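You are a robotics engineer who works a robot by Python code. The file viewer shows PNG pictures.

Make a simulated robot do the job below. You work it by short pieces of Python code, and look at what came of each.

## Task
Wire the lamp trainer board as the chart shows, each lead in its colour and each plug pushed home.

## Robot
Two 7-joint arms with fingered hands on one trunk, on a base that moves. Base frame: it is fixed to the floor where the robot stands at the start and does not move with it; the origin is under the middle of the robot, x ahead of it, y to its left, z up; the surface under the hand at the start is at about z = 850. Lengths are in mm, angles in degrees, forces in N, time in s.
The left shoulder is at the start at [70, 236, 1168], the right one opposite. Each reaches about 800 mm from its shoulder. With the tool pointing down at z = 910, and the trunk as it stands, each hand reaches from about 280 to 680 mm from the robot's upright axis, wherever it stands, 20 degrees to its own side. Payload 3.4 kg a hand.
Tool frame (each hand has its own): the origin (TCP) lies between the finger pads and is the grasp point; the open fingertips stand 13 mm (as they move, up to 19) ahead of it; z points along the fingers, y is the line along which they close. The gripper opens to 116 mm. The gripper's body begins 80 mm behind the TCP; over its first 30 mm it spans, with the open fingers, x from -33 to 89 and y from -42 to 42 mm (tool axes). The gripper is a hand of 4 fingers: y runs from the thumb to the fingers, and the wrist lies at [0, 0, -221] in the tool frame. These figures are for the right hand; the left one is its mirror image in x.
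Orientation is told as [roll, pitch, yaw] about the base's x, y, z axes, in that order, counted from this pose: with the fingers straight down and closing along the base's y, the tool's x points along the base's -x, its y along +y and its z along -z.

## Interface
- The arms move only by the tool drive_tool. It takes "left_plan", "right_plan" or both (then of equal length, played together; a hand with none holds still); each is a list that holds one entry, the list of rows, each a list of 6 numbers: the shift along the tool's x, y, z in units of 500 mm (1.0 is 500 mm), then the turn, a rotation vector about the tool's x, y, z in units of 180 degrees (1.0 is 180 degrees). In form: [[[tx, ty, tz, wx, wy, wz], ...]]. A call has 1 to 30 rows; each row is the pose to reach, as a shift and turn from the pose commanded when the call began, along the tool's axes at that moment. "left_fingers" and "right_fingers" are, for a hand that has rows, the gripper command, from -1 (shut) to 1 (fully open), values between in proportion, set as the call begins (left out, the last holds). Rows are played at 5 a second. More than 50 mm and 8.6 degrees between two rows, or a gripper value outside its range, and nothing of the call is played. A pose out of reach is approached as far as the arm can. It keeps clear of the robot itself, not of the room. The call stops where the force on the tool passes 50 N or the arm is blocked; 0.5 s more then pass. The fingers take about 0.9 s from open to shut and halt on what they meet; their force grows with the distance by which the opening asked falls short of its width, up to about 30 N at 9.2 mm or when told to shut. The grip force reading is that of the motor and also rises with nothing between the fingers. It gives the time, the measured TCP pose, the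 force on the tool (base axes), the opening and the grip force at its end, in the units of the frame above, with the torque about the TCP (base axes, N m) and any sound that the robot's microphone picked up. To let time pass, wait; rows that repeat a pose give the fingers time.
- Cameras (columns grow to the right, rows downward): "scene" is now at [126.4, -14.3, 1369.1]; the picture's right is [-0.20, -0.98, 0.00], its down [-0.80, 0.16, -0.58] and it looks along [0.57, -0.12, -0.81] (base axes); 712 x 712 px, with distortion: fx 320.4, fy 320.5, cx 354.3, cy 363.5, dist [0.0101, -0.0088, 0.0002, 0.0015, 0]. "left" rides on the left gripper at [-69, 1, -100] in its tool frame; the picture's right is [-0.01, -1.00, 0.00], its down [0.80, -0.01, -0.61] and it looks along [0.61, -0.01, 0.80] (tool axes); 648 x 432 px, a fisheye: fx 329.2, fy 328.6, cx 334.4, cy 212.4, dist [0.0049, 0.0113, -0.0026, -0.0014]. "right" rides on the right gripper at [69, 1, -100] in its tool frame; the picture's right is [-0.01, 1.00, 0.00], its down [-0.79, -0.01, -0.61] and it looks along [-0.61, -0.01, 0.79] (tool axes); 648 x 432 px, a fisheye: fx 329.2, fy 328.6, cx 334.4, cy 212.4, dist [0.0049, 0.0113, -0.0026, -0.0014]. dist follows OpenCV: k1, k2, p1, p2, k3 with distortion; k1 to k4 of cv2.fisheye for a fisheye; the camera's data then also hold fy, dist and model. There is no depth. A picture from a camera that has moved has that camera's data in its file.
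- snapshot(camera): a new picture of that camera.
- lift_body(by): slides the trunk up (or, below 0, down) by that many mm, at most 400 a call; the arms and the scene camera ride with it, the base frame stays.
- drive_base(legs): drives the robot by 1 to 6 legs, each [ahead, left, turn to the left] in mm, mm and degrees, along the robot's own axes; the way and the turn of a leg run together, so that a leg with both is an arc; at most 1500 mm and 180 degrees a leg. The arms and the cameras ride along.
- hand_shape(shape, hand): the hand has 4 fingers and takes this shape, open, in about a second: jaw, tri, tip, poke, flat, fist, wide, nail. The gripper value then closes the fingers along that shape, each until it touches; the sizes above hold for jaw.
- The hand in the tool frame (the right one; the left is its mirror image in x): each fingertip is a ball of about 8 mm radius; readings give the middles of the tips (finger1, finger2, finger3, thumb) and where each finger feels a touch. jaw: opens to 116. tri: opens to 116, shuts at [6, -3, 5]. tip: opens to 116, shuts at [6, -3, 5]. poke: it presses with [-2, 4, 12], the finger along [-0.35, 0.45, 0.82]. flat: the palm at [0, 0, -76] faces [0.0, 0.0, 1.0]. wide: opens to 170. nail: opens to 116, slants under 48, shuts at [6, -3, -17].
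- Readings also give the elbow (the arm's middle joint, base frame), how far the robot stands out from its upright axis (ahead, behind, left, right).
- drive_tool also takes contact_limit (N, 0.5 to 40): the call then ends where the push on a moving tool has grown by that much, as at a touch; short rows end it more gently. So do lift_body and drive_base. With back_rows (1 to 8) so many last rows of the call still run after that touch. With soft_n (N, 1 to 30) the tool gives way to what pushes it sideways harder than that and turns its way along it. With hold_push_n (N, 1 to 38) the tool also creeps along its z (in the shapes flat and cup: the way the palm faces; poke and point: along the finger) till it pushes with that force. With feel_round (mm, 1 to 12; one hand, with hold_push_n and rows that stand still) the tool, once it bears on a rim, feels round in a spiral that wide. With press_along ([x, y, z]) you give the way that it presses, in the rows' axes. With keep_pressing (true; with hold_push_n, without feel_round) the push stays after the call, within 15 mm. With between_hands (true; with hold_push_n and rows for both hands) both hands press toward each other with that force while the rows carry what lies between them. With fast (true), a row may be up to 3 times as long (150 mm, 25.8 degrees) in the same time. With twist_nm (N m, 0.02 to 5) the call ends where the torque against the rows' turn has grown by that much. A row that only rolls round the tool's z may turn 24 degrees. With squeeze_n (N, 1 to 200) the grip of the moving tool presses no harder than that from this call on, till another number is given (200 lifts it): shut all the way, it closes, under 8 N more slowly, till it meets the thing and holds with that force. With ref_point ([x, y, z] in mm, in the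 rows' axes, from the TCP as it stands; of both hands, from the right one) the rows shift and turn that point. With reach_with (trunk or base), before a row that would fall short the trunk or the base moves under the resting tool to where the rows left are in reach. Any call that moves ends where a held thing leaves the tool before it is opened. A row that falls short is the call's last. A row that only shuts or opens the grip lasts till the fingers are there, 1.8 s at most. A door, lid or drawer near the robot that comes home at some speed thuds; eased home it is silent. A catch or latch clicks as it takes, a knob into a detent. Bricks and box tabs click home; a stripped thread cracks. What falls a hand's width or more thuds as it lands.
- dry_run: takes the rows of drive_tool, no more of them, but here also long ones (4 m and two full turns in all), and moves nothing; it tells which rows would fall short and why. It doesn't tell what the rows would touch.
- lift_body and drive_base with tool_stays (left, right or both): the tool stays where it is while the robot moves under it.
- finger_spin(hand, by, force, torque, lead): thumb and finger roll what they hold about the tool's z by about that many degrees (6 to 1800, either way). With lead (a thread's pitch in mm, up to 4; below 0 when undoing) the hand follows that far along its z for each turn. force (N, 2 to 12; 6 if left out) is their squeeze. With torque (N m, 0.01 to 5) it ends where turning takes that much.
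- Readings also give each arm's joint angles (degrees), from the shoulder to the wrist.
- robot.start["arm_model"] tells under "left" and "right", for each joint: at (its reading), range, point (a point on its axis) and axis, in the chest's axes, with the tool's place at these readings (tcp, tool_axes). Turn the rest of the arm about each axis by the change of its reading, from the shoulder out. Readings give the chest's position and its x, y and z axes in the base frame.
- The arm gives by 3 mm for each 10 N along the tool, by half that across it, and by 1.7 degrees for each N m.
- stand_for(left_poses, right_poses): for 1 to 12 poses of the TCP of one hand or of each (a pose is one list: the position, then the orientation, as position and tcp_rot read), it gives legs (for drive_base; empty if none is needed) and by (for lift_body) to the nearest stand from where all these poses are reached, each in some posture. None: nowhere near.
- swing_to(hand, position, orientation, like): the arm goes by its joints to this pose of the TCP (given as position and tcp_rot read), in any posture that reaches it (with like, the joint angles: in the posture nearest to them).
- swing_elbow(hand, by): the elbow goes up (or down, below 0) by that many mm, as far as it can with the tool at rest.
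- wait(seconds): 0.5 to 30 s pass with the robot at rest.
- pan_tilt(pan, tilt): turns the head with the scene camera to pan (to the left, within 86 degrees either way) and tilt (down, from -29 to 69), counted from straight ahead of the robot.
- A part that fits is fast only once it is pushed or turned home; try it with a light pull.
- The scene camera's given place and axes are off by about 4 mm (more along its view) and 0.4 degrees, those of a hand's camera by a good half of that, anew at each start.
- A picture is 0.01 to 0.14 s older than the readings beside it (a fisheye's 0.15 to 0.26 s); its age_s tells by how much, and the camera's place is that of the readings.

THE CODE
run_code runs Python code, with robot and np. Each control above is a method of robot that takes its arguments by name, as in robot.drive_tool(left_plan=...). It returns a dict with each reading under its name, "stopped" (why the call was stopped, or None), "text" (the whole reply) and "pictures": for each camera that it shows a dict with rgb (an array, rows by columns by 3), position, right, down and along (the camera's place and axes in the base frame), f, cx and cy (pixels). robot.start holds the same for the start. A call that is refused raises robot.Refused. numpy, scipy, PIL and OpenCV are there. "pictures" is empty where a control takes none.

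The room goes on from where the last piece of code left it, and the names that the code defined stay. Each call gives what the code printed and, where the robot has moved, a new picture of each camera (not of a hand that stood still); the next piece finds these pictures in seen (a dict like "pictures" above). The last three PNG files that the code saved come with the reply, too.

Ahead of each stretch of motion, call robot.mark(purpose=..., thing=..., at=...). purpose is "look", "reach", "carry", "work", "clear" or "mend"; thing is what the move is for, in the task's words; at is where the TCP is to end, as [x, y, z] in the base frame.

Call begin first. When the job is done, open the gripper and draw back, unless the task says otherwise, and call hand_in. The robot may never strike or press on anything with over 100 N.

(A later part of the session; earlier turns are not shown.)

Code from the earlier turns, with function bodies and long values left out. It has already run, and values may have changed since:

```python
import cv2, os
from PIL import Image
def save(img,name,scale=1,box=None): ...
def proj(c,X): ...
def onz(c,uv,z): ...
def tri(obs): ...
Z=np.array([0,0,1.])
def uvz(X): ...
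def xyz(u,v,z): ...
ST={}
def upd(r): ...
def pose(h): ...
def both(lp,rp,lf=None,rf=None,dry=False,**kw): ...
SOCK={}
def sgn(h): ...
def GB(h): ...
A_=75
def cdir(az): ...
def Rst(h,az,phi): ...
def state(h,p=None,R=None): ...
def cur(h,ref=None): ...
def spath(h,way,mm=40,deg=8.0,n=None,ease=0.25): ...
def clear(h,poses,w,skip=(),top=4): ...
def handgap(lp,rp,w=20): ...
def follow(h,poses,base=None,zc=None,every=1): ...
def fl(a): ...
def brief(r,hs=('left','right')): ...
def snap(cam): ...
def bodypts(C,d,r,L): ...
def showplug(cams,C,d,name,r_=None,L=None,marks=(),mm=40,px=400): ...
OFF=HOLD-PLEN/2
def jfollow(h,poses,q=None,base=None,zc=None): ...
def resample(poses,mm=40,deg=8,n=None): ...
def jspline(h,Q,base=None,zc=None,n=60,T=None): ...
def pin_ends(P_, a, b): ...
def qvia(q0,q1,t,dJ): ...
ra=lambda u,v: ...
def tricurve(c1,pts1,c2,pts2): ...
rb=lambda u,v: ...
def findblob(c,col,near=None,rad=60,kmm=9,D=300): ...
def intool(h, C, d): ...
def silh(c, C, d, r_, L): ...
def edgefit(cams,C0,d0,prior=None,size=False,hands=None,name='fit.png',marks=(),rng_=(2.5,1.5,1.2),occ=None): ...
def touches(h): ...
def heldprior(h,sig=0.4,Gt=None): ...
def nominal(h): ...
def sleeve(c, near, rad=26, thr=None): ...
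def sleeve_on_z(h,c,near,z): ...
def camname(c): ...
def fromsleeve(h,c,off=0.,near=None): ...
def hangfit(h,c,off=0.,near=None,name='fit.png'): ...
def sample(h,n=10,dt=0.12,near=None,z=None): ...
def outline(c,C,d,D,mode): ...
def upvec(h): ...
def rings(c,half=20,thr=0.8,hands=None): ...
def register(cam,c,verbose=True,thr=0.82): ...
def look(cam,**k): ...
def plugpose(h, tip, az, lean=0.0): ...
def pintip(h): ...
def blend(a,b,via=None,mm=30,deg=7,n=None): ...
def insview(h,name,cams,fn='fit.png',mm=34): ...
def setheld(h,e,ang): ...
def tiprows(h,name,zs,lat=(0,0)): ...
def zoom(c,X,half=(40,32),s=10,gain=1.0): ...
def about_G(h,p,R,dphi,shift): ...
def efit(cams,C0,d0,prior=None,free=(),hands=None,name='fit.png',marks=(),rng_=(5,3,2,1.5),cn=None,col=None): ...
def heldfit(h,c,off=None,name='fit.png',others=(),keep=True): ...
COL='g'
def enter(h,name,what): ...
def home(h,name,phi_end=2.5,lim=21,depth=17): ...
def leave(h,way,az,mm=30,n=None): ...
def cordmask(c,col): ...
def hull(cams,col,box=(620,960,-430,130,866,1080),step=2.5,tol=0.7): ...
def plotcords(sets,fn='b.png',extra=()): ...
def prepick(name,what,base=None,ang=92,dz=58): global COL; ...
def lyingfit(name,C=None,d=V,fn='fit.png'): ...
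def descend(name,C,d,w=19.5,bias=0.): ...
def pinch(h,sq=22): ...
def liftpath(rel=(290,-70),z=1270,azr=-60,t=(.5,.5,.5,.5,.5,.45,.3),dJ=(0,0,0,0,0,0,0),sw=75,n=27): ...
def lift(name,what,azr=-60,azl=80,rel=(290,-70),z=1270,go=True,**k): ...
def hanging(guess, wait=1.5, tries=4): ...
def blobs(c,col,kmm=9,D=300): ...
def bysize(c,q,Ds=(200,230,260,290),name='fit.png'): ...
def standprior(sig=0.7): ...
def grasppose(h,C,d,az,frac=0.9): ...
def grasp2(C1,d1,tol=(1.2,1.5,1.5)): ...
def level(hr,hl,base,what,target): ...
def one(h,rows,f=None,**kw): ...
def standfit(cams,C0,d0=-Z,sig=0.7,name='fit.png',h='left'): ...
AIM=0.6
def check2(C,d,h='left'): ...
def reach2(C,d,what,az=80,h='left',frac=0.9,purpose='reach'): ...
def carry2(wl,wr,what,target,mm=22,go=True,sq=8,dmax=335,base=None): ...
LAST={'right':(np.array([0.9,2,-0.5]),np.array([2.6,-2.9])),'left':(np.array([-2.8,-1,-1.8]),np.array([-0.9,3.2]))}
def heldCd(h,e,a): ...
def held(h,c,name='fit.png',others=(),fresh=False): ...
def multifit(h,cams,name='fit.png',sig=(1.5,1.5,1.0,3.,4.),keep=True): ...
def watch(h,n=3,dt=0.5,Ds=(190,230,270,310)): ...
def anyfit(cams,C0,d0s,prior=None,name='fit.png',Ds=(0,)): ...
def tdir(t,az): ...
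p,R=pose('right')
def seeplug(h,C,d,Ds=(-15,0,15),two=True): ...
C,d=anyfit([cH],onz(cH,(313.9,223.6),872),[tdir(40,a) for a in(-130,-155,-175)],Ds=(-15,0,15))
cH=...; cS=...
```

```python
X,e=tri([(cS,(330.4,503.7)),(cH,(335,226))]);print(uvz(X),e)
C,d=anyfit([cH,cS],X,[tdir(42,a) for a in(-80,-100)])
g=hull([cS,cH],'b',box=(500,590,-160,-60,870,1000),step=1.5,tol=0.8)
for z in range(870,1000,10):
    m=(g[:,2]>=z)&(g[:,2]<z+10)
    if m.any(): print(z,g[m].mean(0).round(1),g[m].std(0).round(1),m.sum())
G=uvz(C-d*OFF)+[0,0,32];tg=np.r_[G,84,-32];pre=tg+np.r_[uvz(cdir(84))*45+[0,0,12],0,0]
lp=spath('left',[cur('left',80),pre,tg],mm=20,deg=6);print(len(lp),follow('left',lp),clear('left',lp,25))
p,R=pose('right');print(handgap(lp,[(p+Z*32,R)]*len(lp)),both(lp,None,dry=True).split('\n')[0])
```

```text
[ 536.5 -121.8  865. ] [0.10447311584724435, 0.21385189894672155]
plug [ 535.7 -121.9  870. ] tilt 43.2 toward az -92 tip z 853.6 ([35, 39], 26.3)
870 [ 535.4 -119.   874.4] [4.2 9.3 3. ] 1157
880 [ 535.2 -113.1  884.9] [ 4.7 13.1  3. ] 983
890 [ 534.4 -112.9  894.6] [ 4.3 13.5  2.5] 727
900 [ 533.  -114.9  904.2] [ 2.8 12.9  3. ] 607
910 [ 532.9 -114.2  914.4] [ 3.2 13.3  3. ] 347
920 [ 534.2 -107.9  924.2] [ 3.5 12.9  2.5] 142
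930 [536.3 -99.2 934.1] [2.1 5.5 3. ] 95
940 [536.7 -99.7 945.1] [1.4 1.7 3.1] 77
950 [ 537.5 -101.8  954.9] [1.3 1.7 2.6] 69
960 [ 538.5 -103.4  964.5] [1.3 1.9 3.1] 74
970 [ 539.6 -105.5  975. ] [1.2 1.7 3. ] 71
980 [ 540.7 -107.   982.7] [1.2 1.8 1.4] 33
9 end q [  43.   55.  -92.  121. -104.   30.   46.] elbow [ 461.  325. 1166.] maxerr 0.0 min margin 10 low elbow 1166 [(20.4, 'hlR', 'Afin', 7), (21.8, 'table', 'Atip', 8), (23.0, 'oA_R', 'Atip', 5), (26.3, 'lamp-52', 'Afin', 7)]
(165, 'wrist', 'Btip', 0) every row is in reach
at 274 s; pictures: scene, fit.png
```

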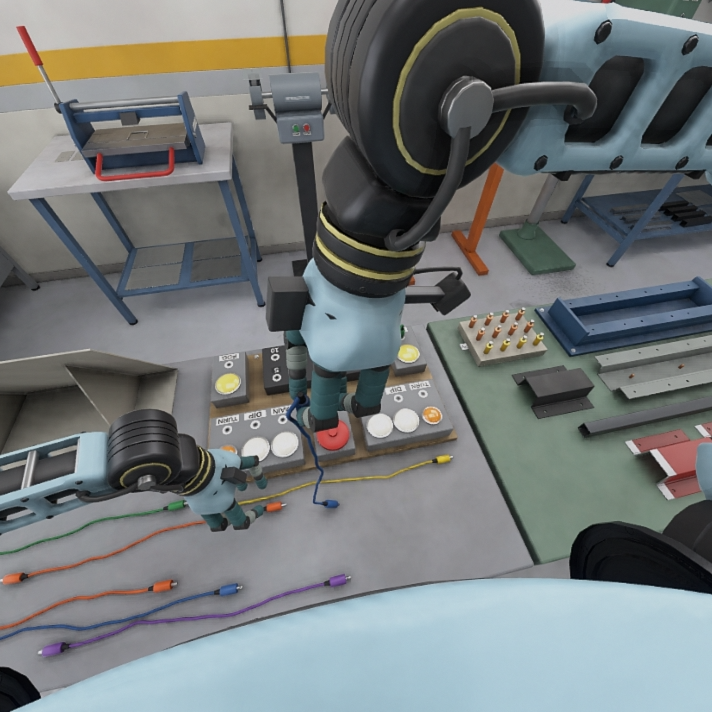

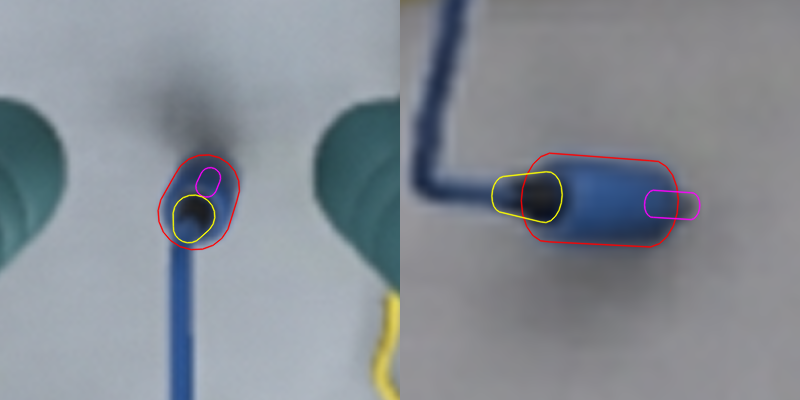

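```python
pre=tg+np.r_[uvz(cdir(84))*36+[0,0,8],0,0]
lp=spath('left',[cur('left',80),pre],n=8);lp+=[lp[-1]]
p,R=pose('right');rp=[(p+Z*30*(1-np.cos(np.pi*min(1,(i+1)/8)))/2,R) for i in range(9)]
r=both(lp,rp);brief(r)
r=upd(robot.wait(seconds=1.5))
C=C+Z*30
for k in range(2):
    cS=look('scene',verbose=False);cH=snap('left');print(ST['clock'],[b for b in blobs(cS,COL,7,550) if 250<b[0][0]<400 and 420<b[0][1]<560 and b[1]<200],[b for b in blobs(cH,COL,9,250) if 230<b[0][0]<440 and 130<b[0][1]<370],touches('right'))
    if k<1: r=upd(robot.wait(seconds=1.1))
```

```text
stopped None clock 276.2 base [ 266.5 -118.5  -16.3] chest z 1298.0
left [540.1 -80.6 915.9  84.2 -32.1] F [-0.8 -0.3  0. ] w 24.6 g 0.1 q [45.0, 62.3, -92.9, 123.2, -94.4, 29.9, 37.1] el [ 444.  345. 1189.] tips [[-19.2, 21.0, 5.0], [19.5, 19.9, 4.0], [18.6, -19.8, 5.0], [-17.7, -20.7, 5.0]]
right [ 540.4 -116.6 1275.4  -81.9   -0.1] F [ 0.2 -0.3  0. ] w 2.2 g 8.1 q [121.6, 35.8, -80.0, 122.6, -50.9, 83.6, 83.5] el [ 534. -491. 1428.] tips [[19.6, 7.7, 4.3], [-19.1, 15.0, 3.7], [-18.8, -10.3, 4.3], [19.3, -4.2, 4.2]]
  > right_touch: [-, [-19.2, 9.7, 4.2], [-17.5, -5.0, 4.1], -]
  > stops so far: 1
277.8 [([329.6, 498.3], 103)] [([338.4, 193.7], 894)] [None, array([-19. ,   9. ,   4.3]), array([-18.3,  -5. ,   3.3]), None]
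278.9 [([329.1, 498.4], 111)] [([338.2, 194.1], 926)] [None, array([-19.7,   9.4,   4. ]), array([-18.4,  -4.9,   3.8]), None]
at 279 s; pictures: scene, right, left
```

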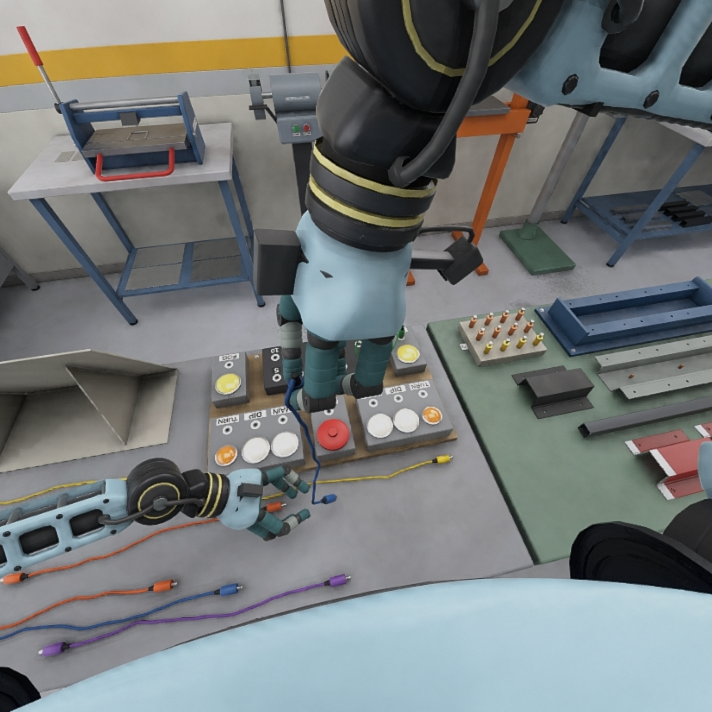

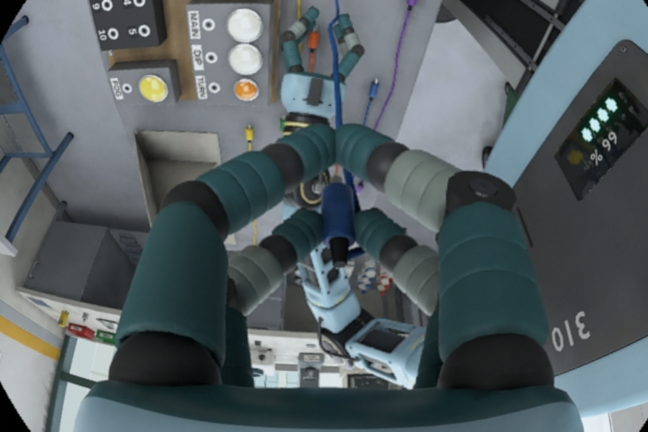

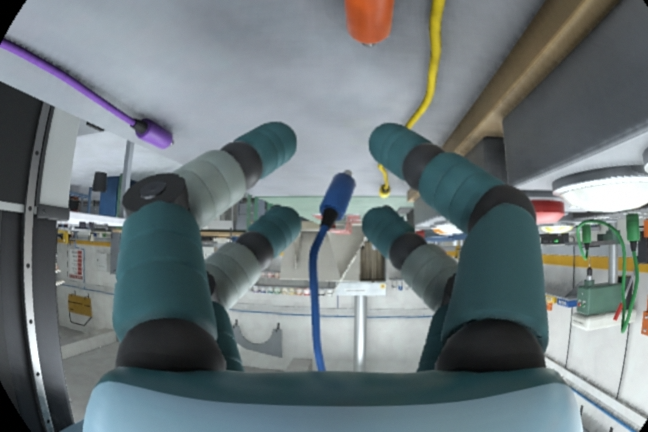

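```python
X,e=tri([(cS,(329.1,498.4)),(cH,(338.2,194.1))]);print(uvz(X),e)
C,d=anyfit([cH,cS],X,[tdir(42,a) for a in(-70,-90)]);print(intool('left',C,d))
C2,d2=anyfit([cH],C,[d],name=None)
```

```text
[ 538.5 -121.4  896.2] [0.012523858666120893, 0.037596087017264586]
plug [ 538.1 -120.7  897.7] tilt 39.5 toward az -69 tip z 880.4 ([43, 41], 34.8)
(array([-23.9,  -0.6,  29.7]), array([ -4.3, -16.9]))
plug [ 537.9 -123.9  897.1] tilt 38.1 toward az -67 tip z 879.4 ([43], 12.6)
at 279 s; pictures: fit.png
```

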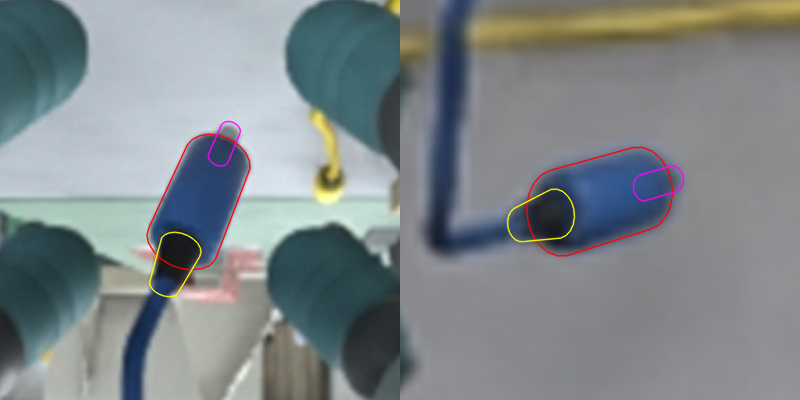

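```python
Cm=(C+C2)/2;dm=(d+d2)/2;dm/=np.linalg.norm(dm)
R=Rst('left',108,-34);upv=R@np.array([np.sin(np.radians(A_))*sgn('left'),0,-np.cos(np.radians(A_))])
tgp=(Cm-dm*(OFF+0.3)-upv*AIM-R@GB('left'),R);s=state('left',*tgp);print(s)
lp=blend(pose('left'),tgp,[(tgp[0]+cdir(108)*14+Z*2,Rst('left',104,-34))],mm=16,deg=6)+[tgp];print(len(lp),clear('left',lp,25),follow('left',lp))
r=one('left',lp);brief(r,['left'])
cS=look('scene');cH=snap('left')
C,d=anyfit([cH,cS],Cm,[dm],name='a.png');print('two views',intool('left',C,d))
C2,d2=anyfit([cH],C,[d],name=None);print('by size',intool('left',C2,d2))
im=zoom(cS,C,(35,30),12);
for t in ST['left_fingertips']:
    p,R=pose('left');q=(proj(cS,p+R@np.array(t))[0]-proj(cS,C)[0])*12+[420,360];cv2.circle(im,tuple(int(x) for x in q),int(8*cS['f']/np.linalg.norm(C-cS['position'])*12),(255,0,0),1)
Image.fromarray(im).save('b.png')
```

```text
[ 536.4 -118.5  903.4  108.   -34. ]
6 [(17.3, 'table', 'Atip', 5), (28.5, 'oA_R', 'Afin', 1), (29.3, 'hlR', 'Afin', 0), (39.0, 'lamp-52', 'Afin', 0)] end q [  11.   56.  -71.  129. -154.   28.   91.] elbow [ 381.  329. 1129.] maxerr 0.0 min margin 10 low elbow 1129
stopped None clock 280.5 base [ 266.5 -118.5  -16.3] chest z 1298.0
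left [ 537.6 -120.9  905.3  108.   -33.9] F [-0.1  0.4 -0.1] w 24.8 g 0.0 q [15.2, 56.2, -75.5, 128.9, -156.0, 28.7, 95.3] el [ 392.  332. 1128.] tips [[-19.2, 21.0, 5.0], [18.6, 21.3, 4.1], [18.6, -19.8, 5.0], [-17.7, -20.7, 5.0]]
  > right_touch: [-, [-18.9, 9.0, 3.6], [-17.5, -5.1, 3.9], -]
  > stops so far: 1
scene reg ['5', '10', 'RTURN', 'RDIP', 'RMAIN', 'LMAIN', 'LDIP', 'LTURN', 'RFOG'] [-0.1  0.   0.1] [-0.01, 0.0, 0.02] res 0.0
plug [ 538.2 -120.5  898.1] tilt 39.9 toward az -70 tip z 880.8 ([43, 42], 59.7)
two views (array([ 3.9, -1.6, -0.6]), array([-6.1, -1.7]))
plug [ 539.8 -124.7  897.5] tilt 37.5 toward az -69 tip z 879.7 ([43], 25.8)
by size (array([ 0.2, -1.8,  2.4]), array([-3.7, -2. ]))
at 280 s; pictures: scene, left, a.png, b.png
```

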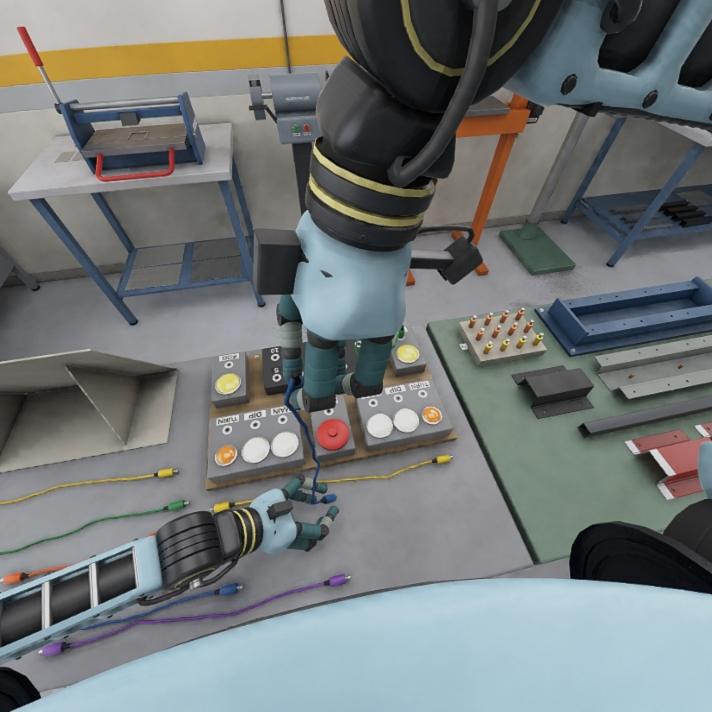

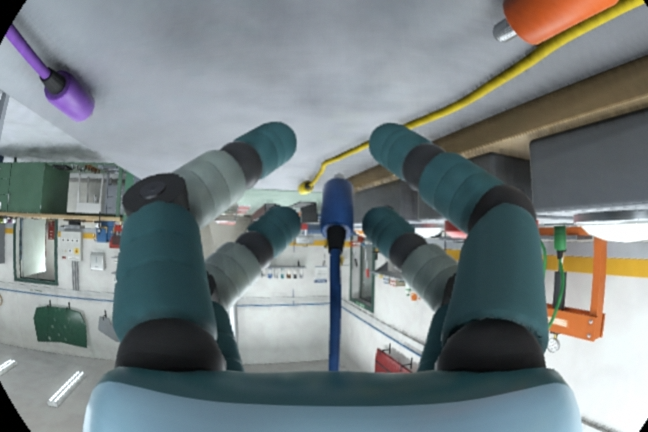

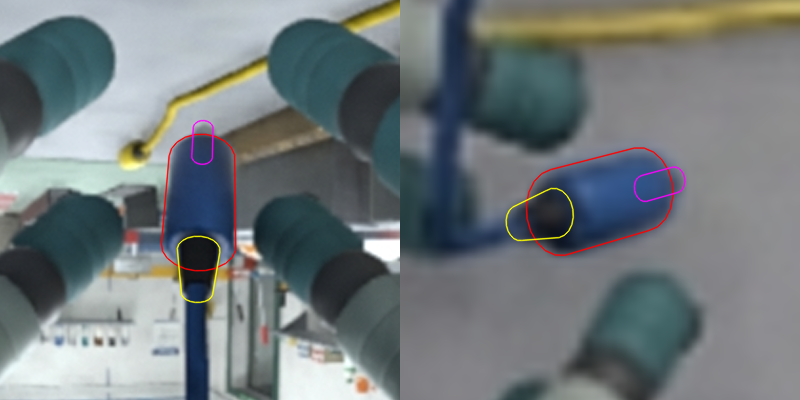

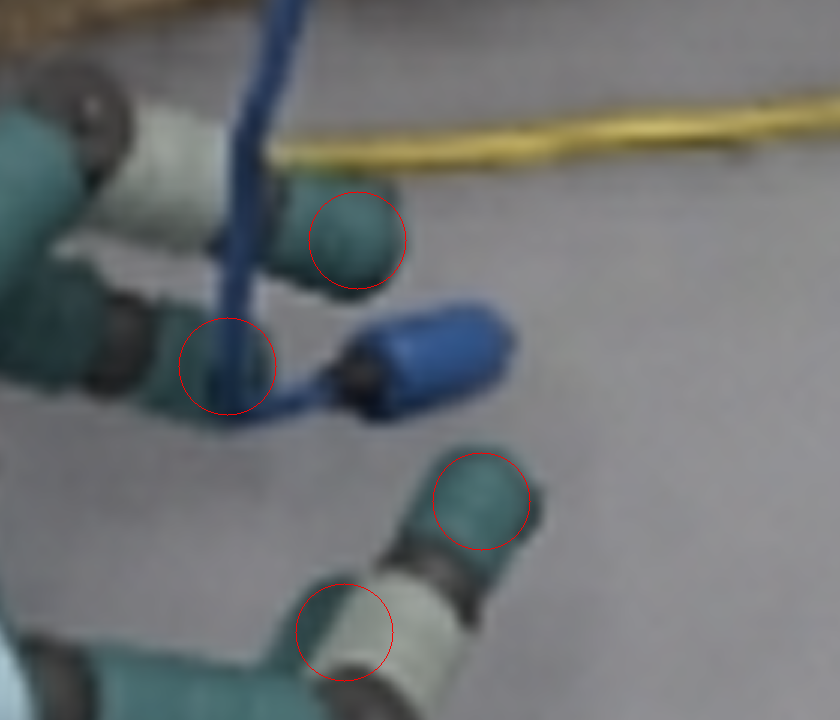

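```python
def nudge(h,C,d,gain=0.6,n=3):
    p,R=pose(h);sh=C-d*(OFF+0.3)-upvec(h)*AIM-(p+R@GB(h));print('shift',uvz(sh));r=one(h,[(p+sh*gain,R)]*n);print('moved',uvz(pose(h)[0]-p))
nudge('left',C,d)
cS=look('scene',verbose=False);cH=snap('left')
C,d=anyfit([cH,cS],C,[d],name='a.png');print('two views',intool('left',C,d))
C2,d2=anyfit([cH],C,[d],name=None);print('by size',intool('left',C2,d2))
```

```text
shift [ 0.5  3.6 -1.2]
moved [ 2.   3.2 -0.7]
plug [ 538.5 -120.2  898.3] tilt 39.2 toward az -70 tip z 880.8 ([43, 41], 71.3)
two views (array([ 1. ,  0. , -0.9]), array([-5.4, -1.6]))
plug [ 539.5 -122.9  897.9] tilt 37.5 toward az -70 tip z 880.1 ([43], 24.7)
by size (array([-1.4, -0. ,  0.9]), array([-3.7, -1.8]))
at 281 s; pictures: scene, a.png
```

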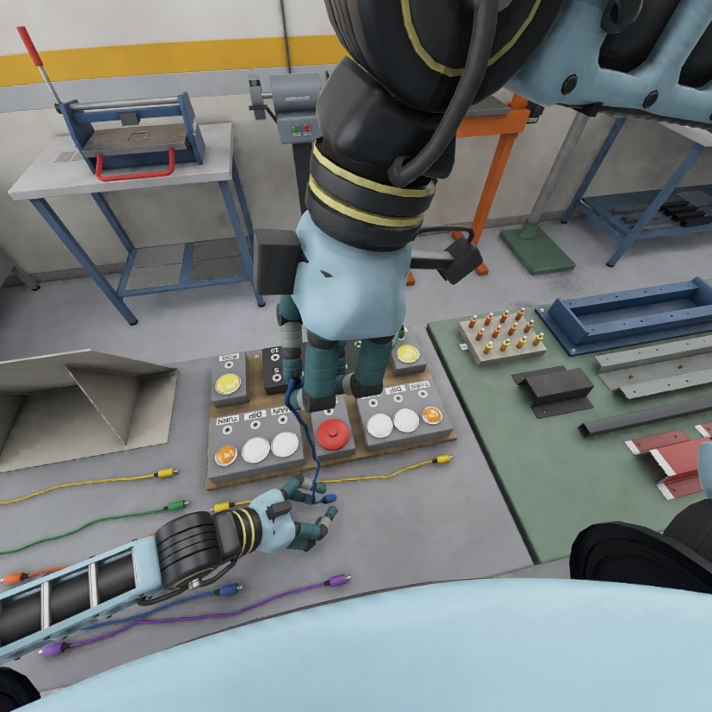

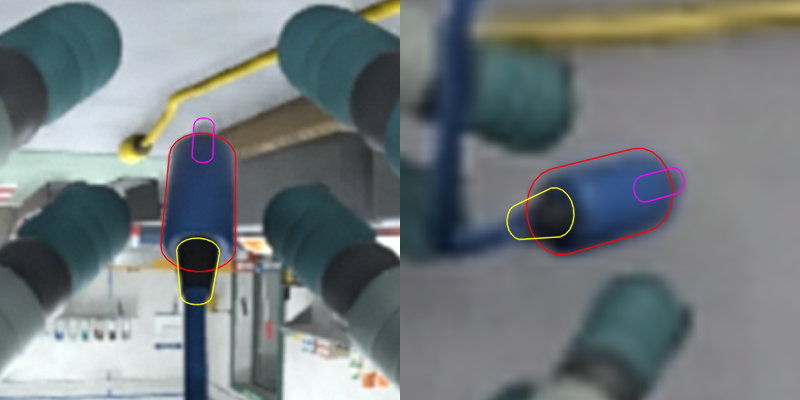

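```python
r=one('left',[pose('left')]*3,-1,squeeze_n=6);brief(r,['left'])
r=upd(robot.wait(seconds=0.5));print(touches('left'),ST['left_fingertips'])
cS=look('scene',verbose=False);cH=snap('left')
LAST['left']=(np.array([0.5,0,-0.5]),np.array([-5.,-1]))
multifit('left',[cH,cS],name='a.png');held('left',cH,name='b.png')
```

```text
stopped None clock 282.8 base [ 266.5 -118.5  -16.3] chest z 1297.9
left [ 538.2 -117.   904.5  107.7  -33.8] F [-0.1 -0.   0.2] w 3.1 g 5.8 q [15.2, 56.6, -75.5, 128.6, -155.7, 28.2, 95.0] el [ 393.  332. 1133.] tips [[-19.2, 7.5, 4.3], [18.5, 14.2, 4.2], [19.1, -10.6, 5.1], [-18.5, -5.3, 4.5]]
  > left_mean force: [-0.14, 0.05, -0.05]
  > left_touch: [-, [18.1, 7.9, 3.6], [19.2, -4.9, 4.0], -]
  > right_mean force: [-0.04, 0.2, -0.25]
  > right_touch: [-, [-19.2, 7.9, 4.4], [-17.4, -5.3, 4.3], -]
  > stops so far: 1
[None, array([18.1,  8.5,  4. ]), array([19.9, -5.4,  4.2]), None] [[-19.2, 7.5, 4.3], [18.5, 14.2, 4.2], [19.1, -10.6, 5.1], [-18.5, -5.3, 4.5]]
left multi [ 0.8  1.9 -0.8] [-5.2 -1.6] ([30, 23], 45.7)
left held: off 0.0 [-0.7  1.9  0.3] [-4.1 -1.7] ([30], 19.2)
at 283 s; pictures: scene, left, a.png, b.png
```

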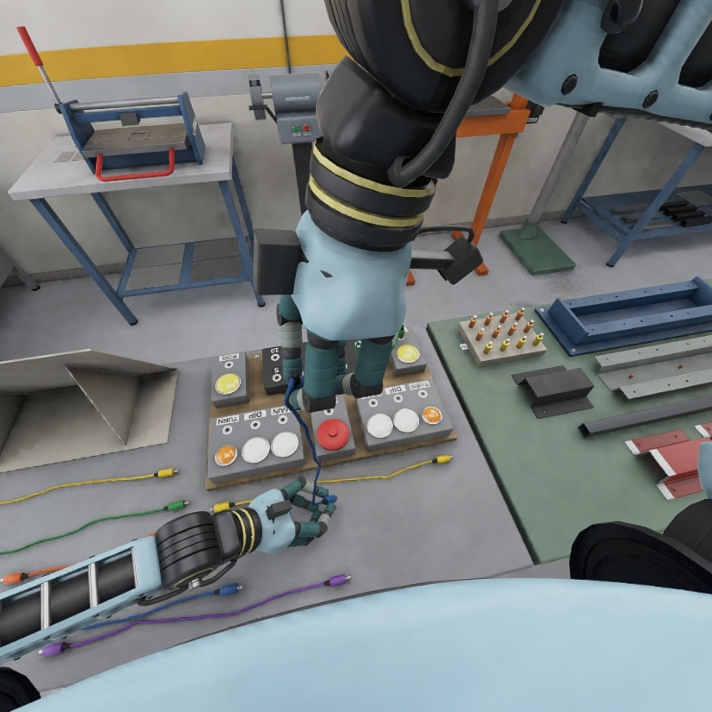

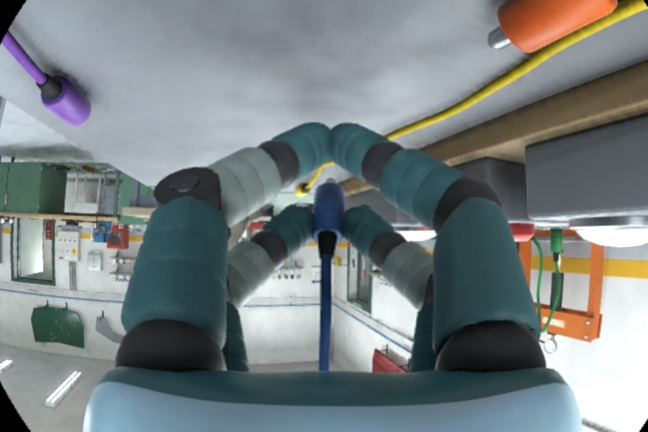

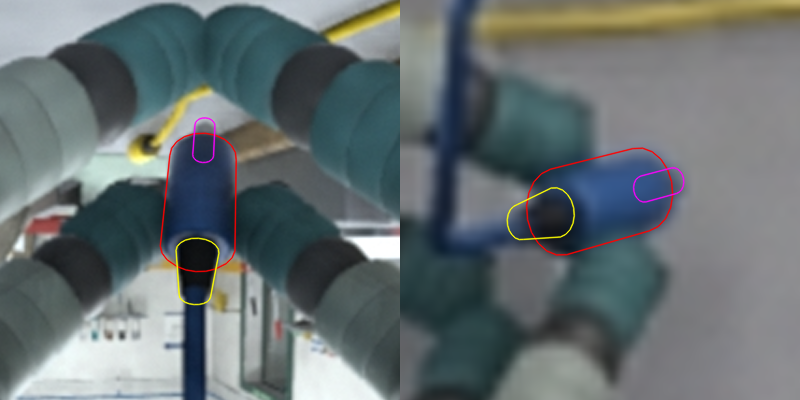

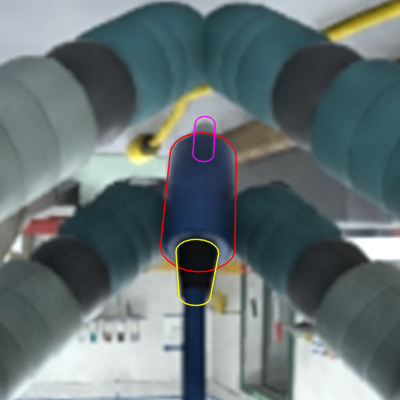

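```python
LAST['left']=(np.array([0.3,1.9,-0.4]),np.array([-5.,-1.6]));setheld('left',*LAST['left'])
wl=[[565,-70,950,95,-20],[650,-45,1025,78,0],[718,-45,1010,70,4],[708,-49,948,70,5]]
wr=[[600,-190,1190,-95,0],[720,-250,1080,-120,0],[780,-258,1015,-135,0],[778,-257,952,-135,0]]
if carry2(wl,wr,'blue lead to RIGHT MAIN and socket 1','RMAIN'):
    cR=look('right');cL=look('left');cS=look('scene')
    multifit('left',[cL,cR,cS],name=None);insview('left','RMAIN',[cL,cR,cS],fn='a.png')
    multifit('right',[cR,cL,cS],name='b.png')
    save(cS['rgb'],'s.png',5,(230,300,470,470))
```

```text
23 [361, 341, 322, 305, 290, 276, 263, 251, 240, 232, 227, 224, 223, 223, 223, 222, 222, 222, 221, 220, 219, 219, 219] (156, 'Bfin', 'Bfin', 22) [(30.0, 'table', 'Atip', 0), (32.4, 'hlR', 'Atip', 20)] [(33.2, 'hlL', 'Atip', 20), (41.5, 'fogL', 'Atip', 20)]
end q [  62.   36.  -78.   97. -105.   81.   39.] elbow [ 552.  253. 1192.] maxerr 0.0 min margin 10 low elbow 1141
end q [  88.   45. -111.  101. -100.   53.  104.] elbow [ 547. -531. 1281.] maxerr 0.0 min margin 13 low elbow 1281
every row is in reach
stopped None clock 288.6 base [ 266.5 -118.5  -16.3] chest z 1294.6
left [710.2 -47.1 947.9  70.1   4.9] F [ 0.2 -0.  -0.8] w 2.1 g 8.3 q [62.9, 36.7, -78.9, 98.1, -104.6, 80.7, 39.4] el [ 549.  260. 1195.] tips [[-19.2, 7.5, 4.3], [18.5, 14.2, 4.2], [19.1, -10.6, 5.1], [-18.5, -5.3, 4.5]]
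right [ 780.2 -257.5  951.7 -134.9   -0.2] F [-0.5  0.1 -0.8] w 2.1 g 8.0 q [90.1, 45.5, -113.0, 101.9, -99.3, 52.6, 104.0] el [ 543. -531. 1281.] tips [[19.6, 7.7, 4.3], [-19.1, 15.0, 3.7], [-18.8, -10.3, 4.3], [19.3, -4.2, 4.2]]
  > left_touch: [-, [18.4, 7.5, 2.5], [19.9, -5.9, 5.4], -]
  > right_touch: [-, [-19.2, 9.5, 3.9], [-18.2, -5.2, 4.4], -]
  > stops so far: 1
right reg ['8', '9', 'RMAIN', 'HORN', 'LMAIN'] [-1.6  1.3  0.2] [0.08, -0.03, 0.06] res 0.5
left reg ['6', '7', '8', '4', '9', '5', '10', 'RDIP', 'LMAIN'] [-0.2 -0.3 -0.5] [0.04, 0.04, 0.03] res 0.3
scene reg ['3', '8', '4', '9', '10', 'RTURN', 'RMAIN', 'HORN', 'LMAIN', 'LDIP', 'LTURN'] [ 0.2  0.1 -0. ] [-0.01, 0.02, 0.02] res 0.1
left multi [ 0.4  1.6 -0.3] [-6.2 -0.9] ([30, 30, 15], 49.5)
tip - socket [-0.1  6.3 19.2] lean [ 0.8 -1.7]
right multi [-0.   1.9 -0.6] [ 4.  -1.5] ([31, 0, 7], 26.6)
at 289 s; pictures: scene, right, left, a.png, b.png, s.png
```

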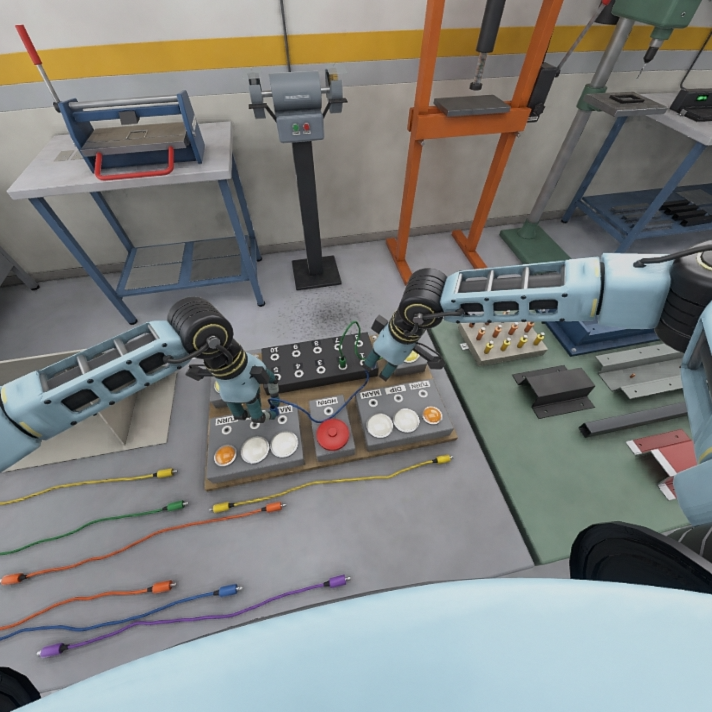

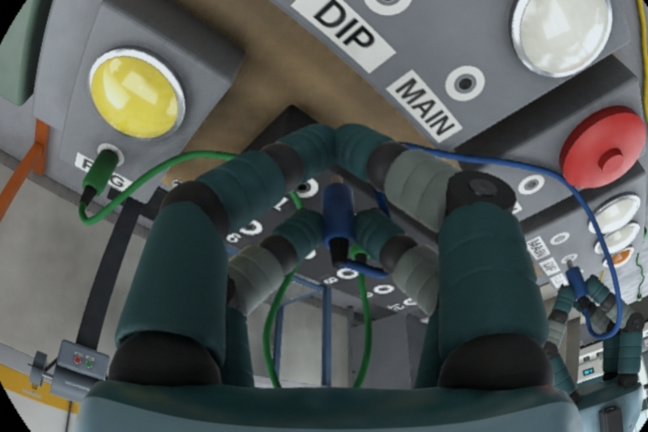

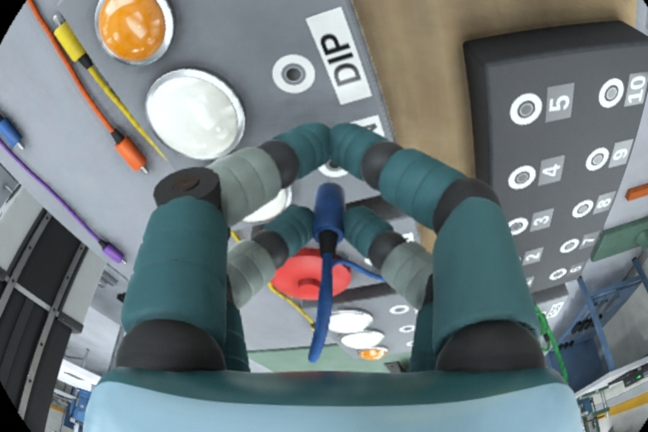

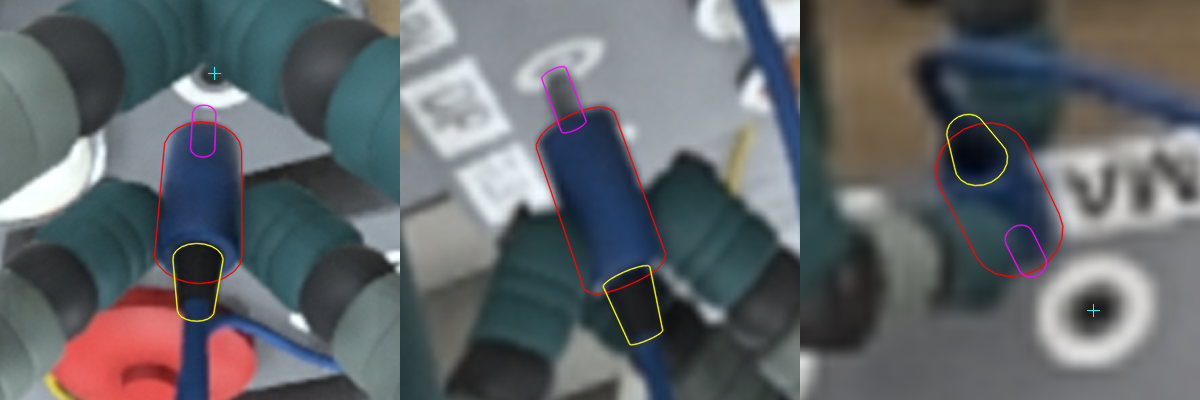

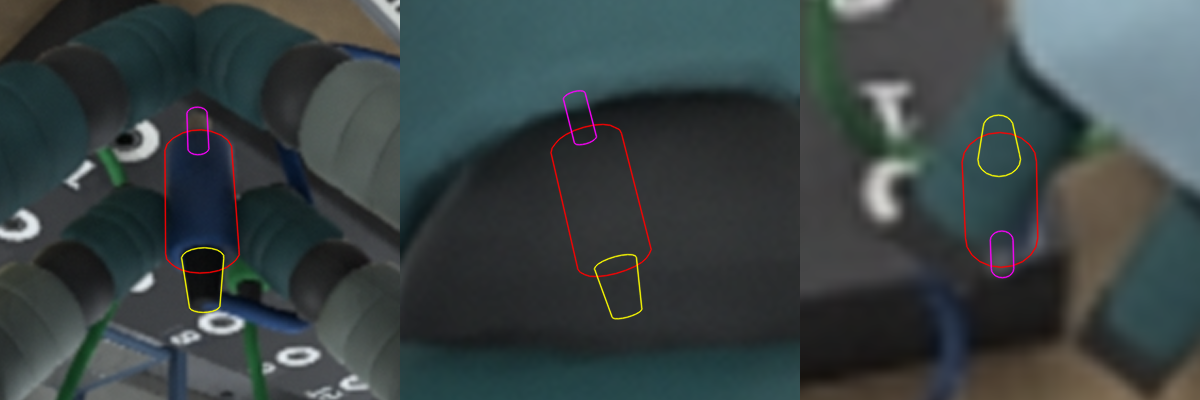

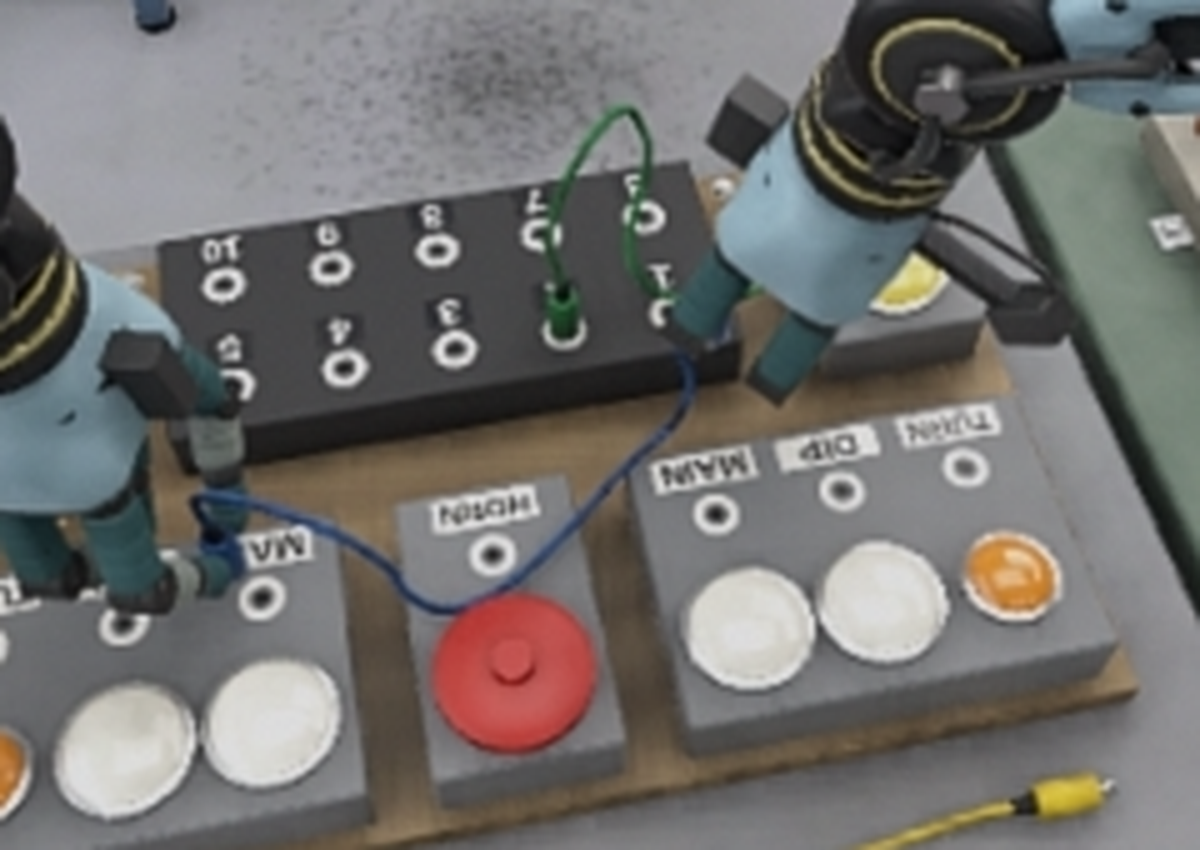

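```python
def cams3(h):
    o='left' if h=='right' else 'right';return [look(h,verbose=False),look(o,verbose=False),look('scene',verbose=False)]
def hover(h,name,az,what,z=6,use=(0,1,2),via=None,mm=10):
    tg=plugpose(h,xyz(*SOCK[name])+Z*z,az);rows=blend(pose(h),tg,via,mm=mm,deg=6)+[tg,tg];print(state(h,*tg),clear(h,rows,14,top=3))
    robot.mark(purpose='carry',thing=what,at=fl(tg[0]))
    r=one(h,rows);brief(r,[h]);cs=cams3(h);cs=[cs[i] for i in use]
    multifit(h,cs,name=None);return insview(h,name,cs)
e=hover('left','RMAIN',70,'blue plug to RIGHT MAIN')
```

```text
[709.2 -53.4 935.7  70.1   6.2] [(20.6, 'hlR', 'Atip', 1), (24.5, 'lamp-52', 'Btip', 1), (31.2, 'lamp3', 'Atip', 3)]
stopped None clock 289.4 base [ 266.5 -118.5  -16.3] chest z 1294.7
left [710.  -54.2 934.   70.    6.3] F [-0.4 -0.3  0.2] w 2.1 g 8.2 q [62.8, 33.4, -80.3, 95.1, -105.7, 81.5, 40.3] el [ 560.  245. 1189.] tips [[-19.2, 7.5, 4.3], [18.5, 14.2, 4.2], [19.1, -10.6, 5.1], [-18.5, -5.3, 4.5]]
  > left_mean force: [0.18, 0.47, -0.49]
  > left_touch: [-, [17.7, 7.4, 4.4], [18.8, -6.0, 4.8], -]
  > right_mean force: [0.13, -0.08, 0.11]
  > right_touch: [-, [-18.5, 8.8, 4.0], [-18.4, -5.2, 4.0], -]
  > stops so far: 1
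left multi [ 0.8  1.6 -0.6] [-7.3 -1. ] ([30, 24, 15], 76.6)
tip - socket [-1.1  0.   8.1] lean [-0.4 -1.1]
at 289 s; pictures: scene, left, fit.png
```

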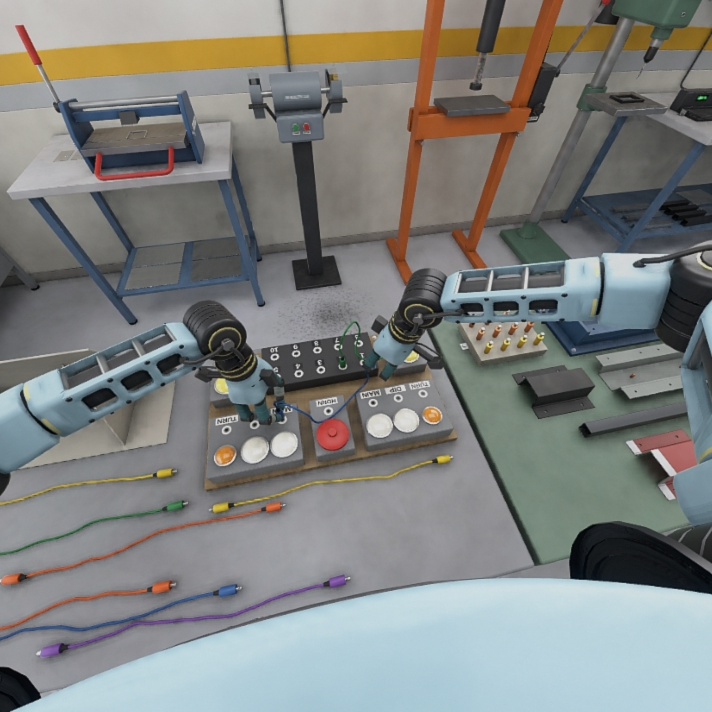

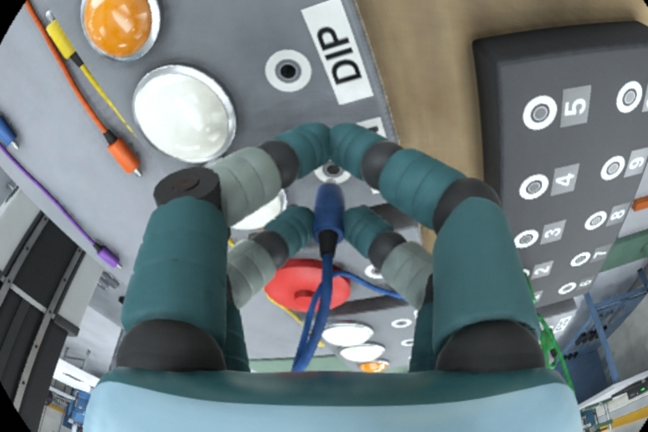

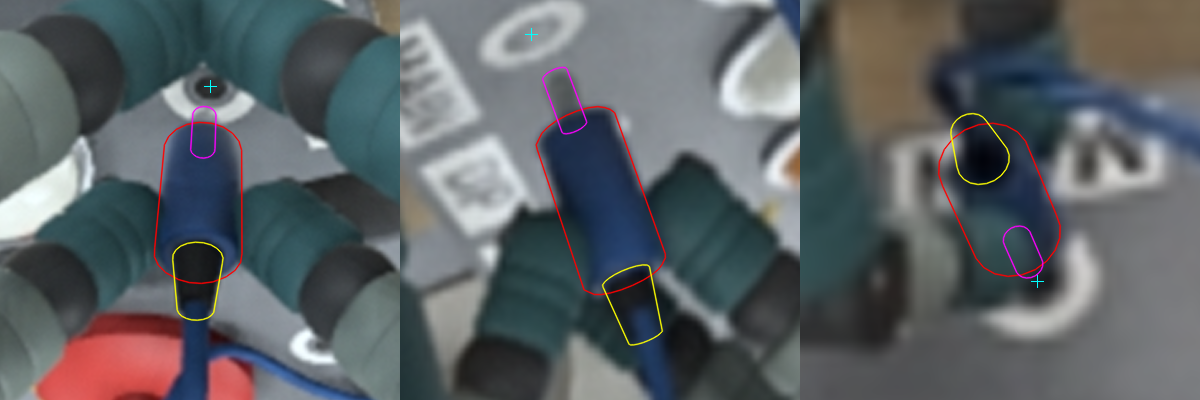

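```python
cL=look('left');print(state('left'),uvz(pintip('left')[0]-xyz(*SOCK['RMAIN'])))
c=enter('left','RMAIN','blue plug into RIGHT MAIN')
cs=[c,look('right'),look('scene')];multifit('left',cs,name='fit.png',keep=False)
```

```text
left reg ['6', '7', '3', '8', '4', '9', '5', '10', 'RDIP', 'LMAIN'] [0.2 0.5 0.4] [-0.16, 0.05, 0.01] res 0.6
[708.1 -53.1 937.4  70.1   6.2] [-1.1  0.   8.1]
stopped stopped in row 9 (left hand): the force on the tool changed by as much as was asked; the commanded pose now lies on the row's line, as far along as the tool got clock 291.6 base [ 266.5 -118.5  -16.3] chest z 1294.6
left [711.4 -55.3 926.8  70.    6.3] F [-0.5  1.4 -0.6] w 2.4 g 7.9 q [62.3, 32.7, -80.7, 93.8, -106.2, 80.8, 39.7] el [ 556.  243. 1184.] tips [[-19.2, 7.5, 4.3], [19.0, 13.5, 3.8], [19.1, -10.6, 5.1], [-18.5, -5.3, 4.5]]
  > left_touch: [-, [18.1, 7.8, 4.2], [18.4, -5.2, 3.9], -]
  > right_touch: [-, [-18.7, 9.0, 4.4], [-17.5, -5.4, 4.5], -]
  > stops so far: 1
  > stopped in row 9 (left hand): the force on the tool changed by as much as was asked; the commanded pose now lies on the row's line, as far along as the tool got
left reg ['6', '7', '3', '8', '4', '9', '5', 'RDIP', 'LMAIN'] [-2.1 -0.3 -0.7] [0.0, 0.08, -0.09] res 0.6
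tip - socket [ 0.2 -2.  -1. ]
right reg ['8', '9', 'HORN', 'LMAIN'] [-1.9  1.4  0.5] [0.06, -0.03, 0.09] res 0.5
scene reg ['3', '8', '4', '9', '10', 'RTURN', 'HORN', 'LMAIN', 'LDIP', 'LTURN'] [ 0.1  0.  -0. ] [-0.01, 0.01, 0.02] res 0.1
left multi [ 0.7  1.6 -0.7] [-4.   1.2] ([31, 24, 13], 55.7)
at 292 s; pictures: scene, left, a.png, fit.png
```

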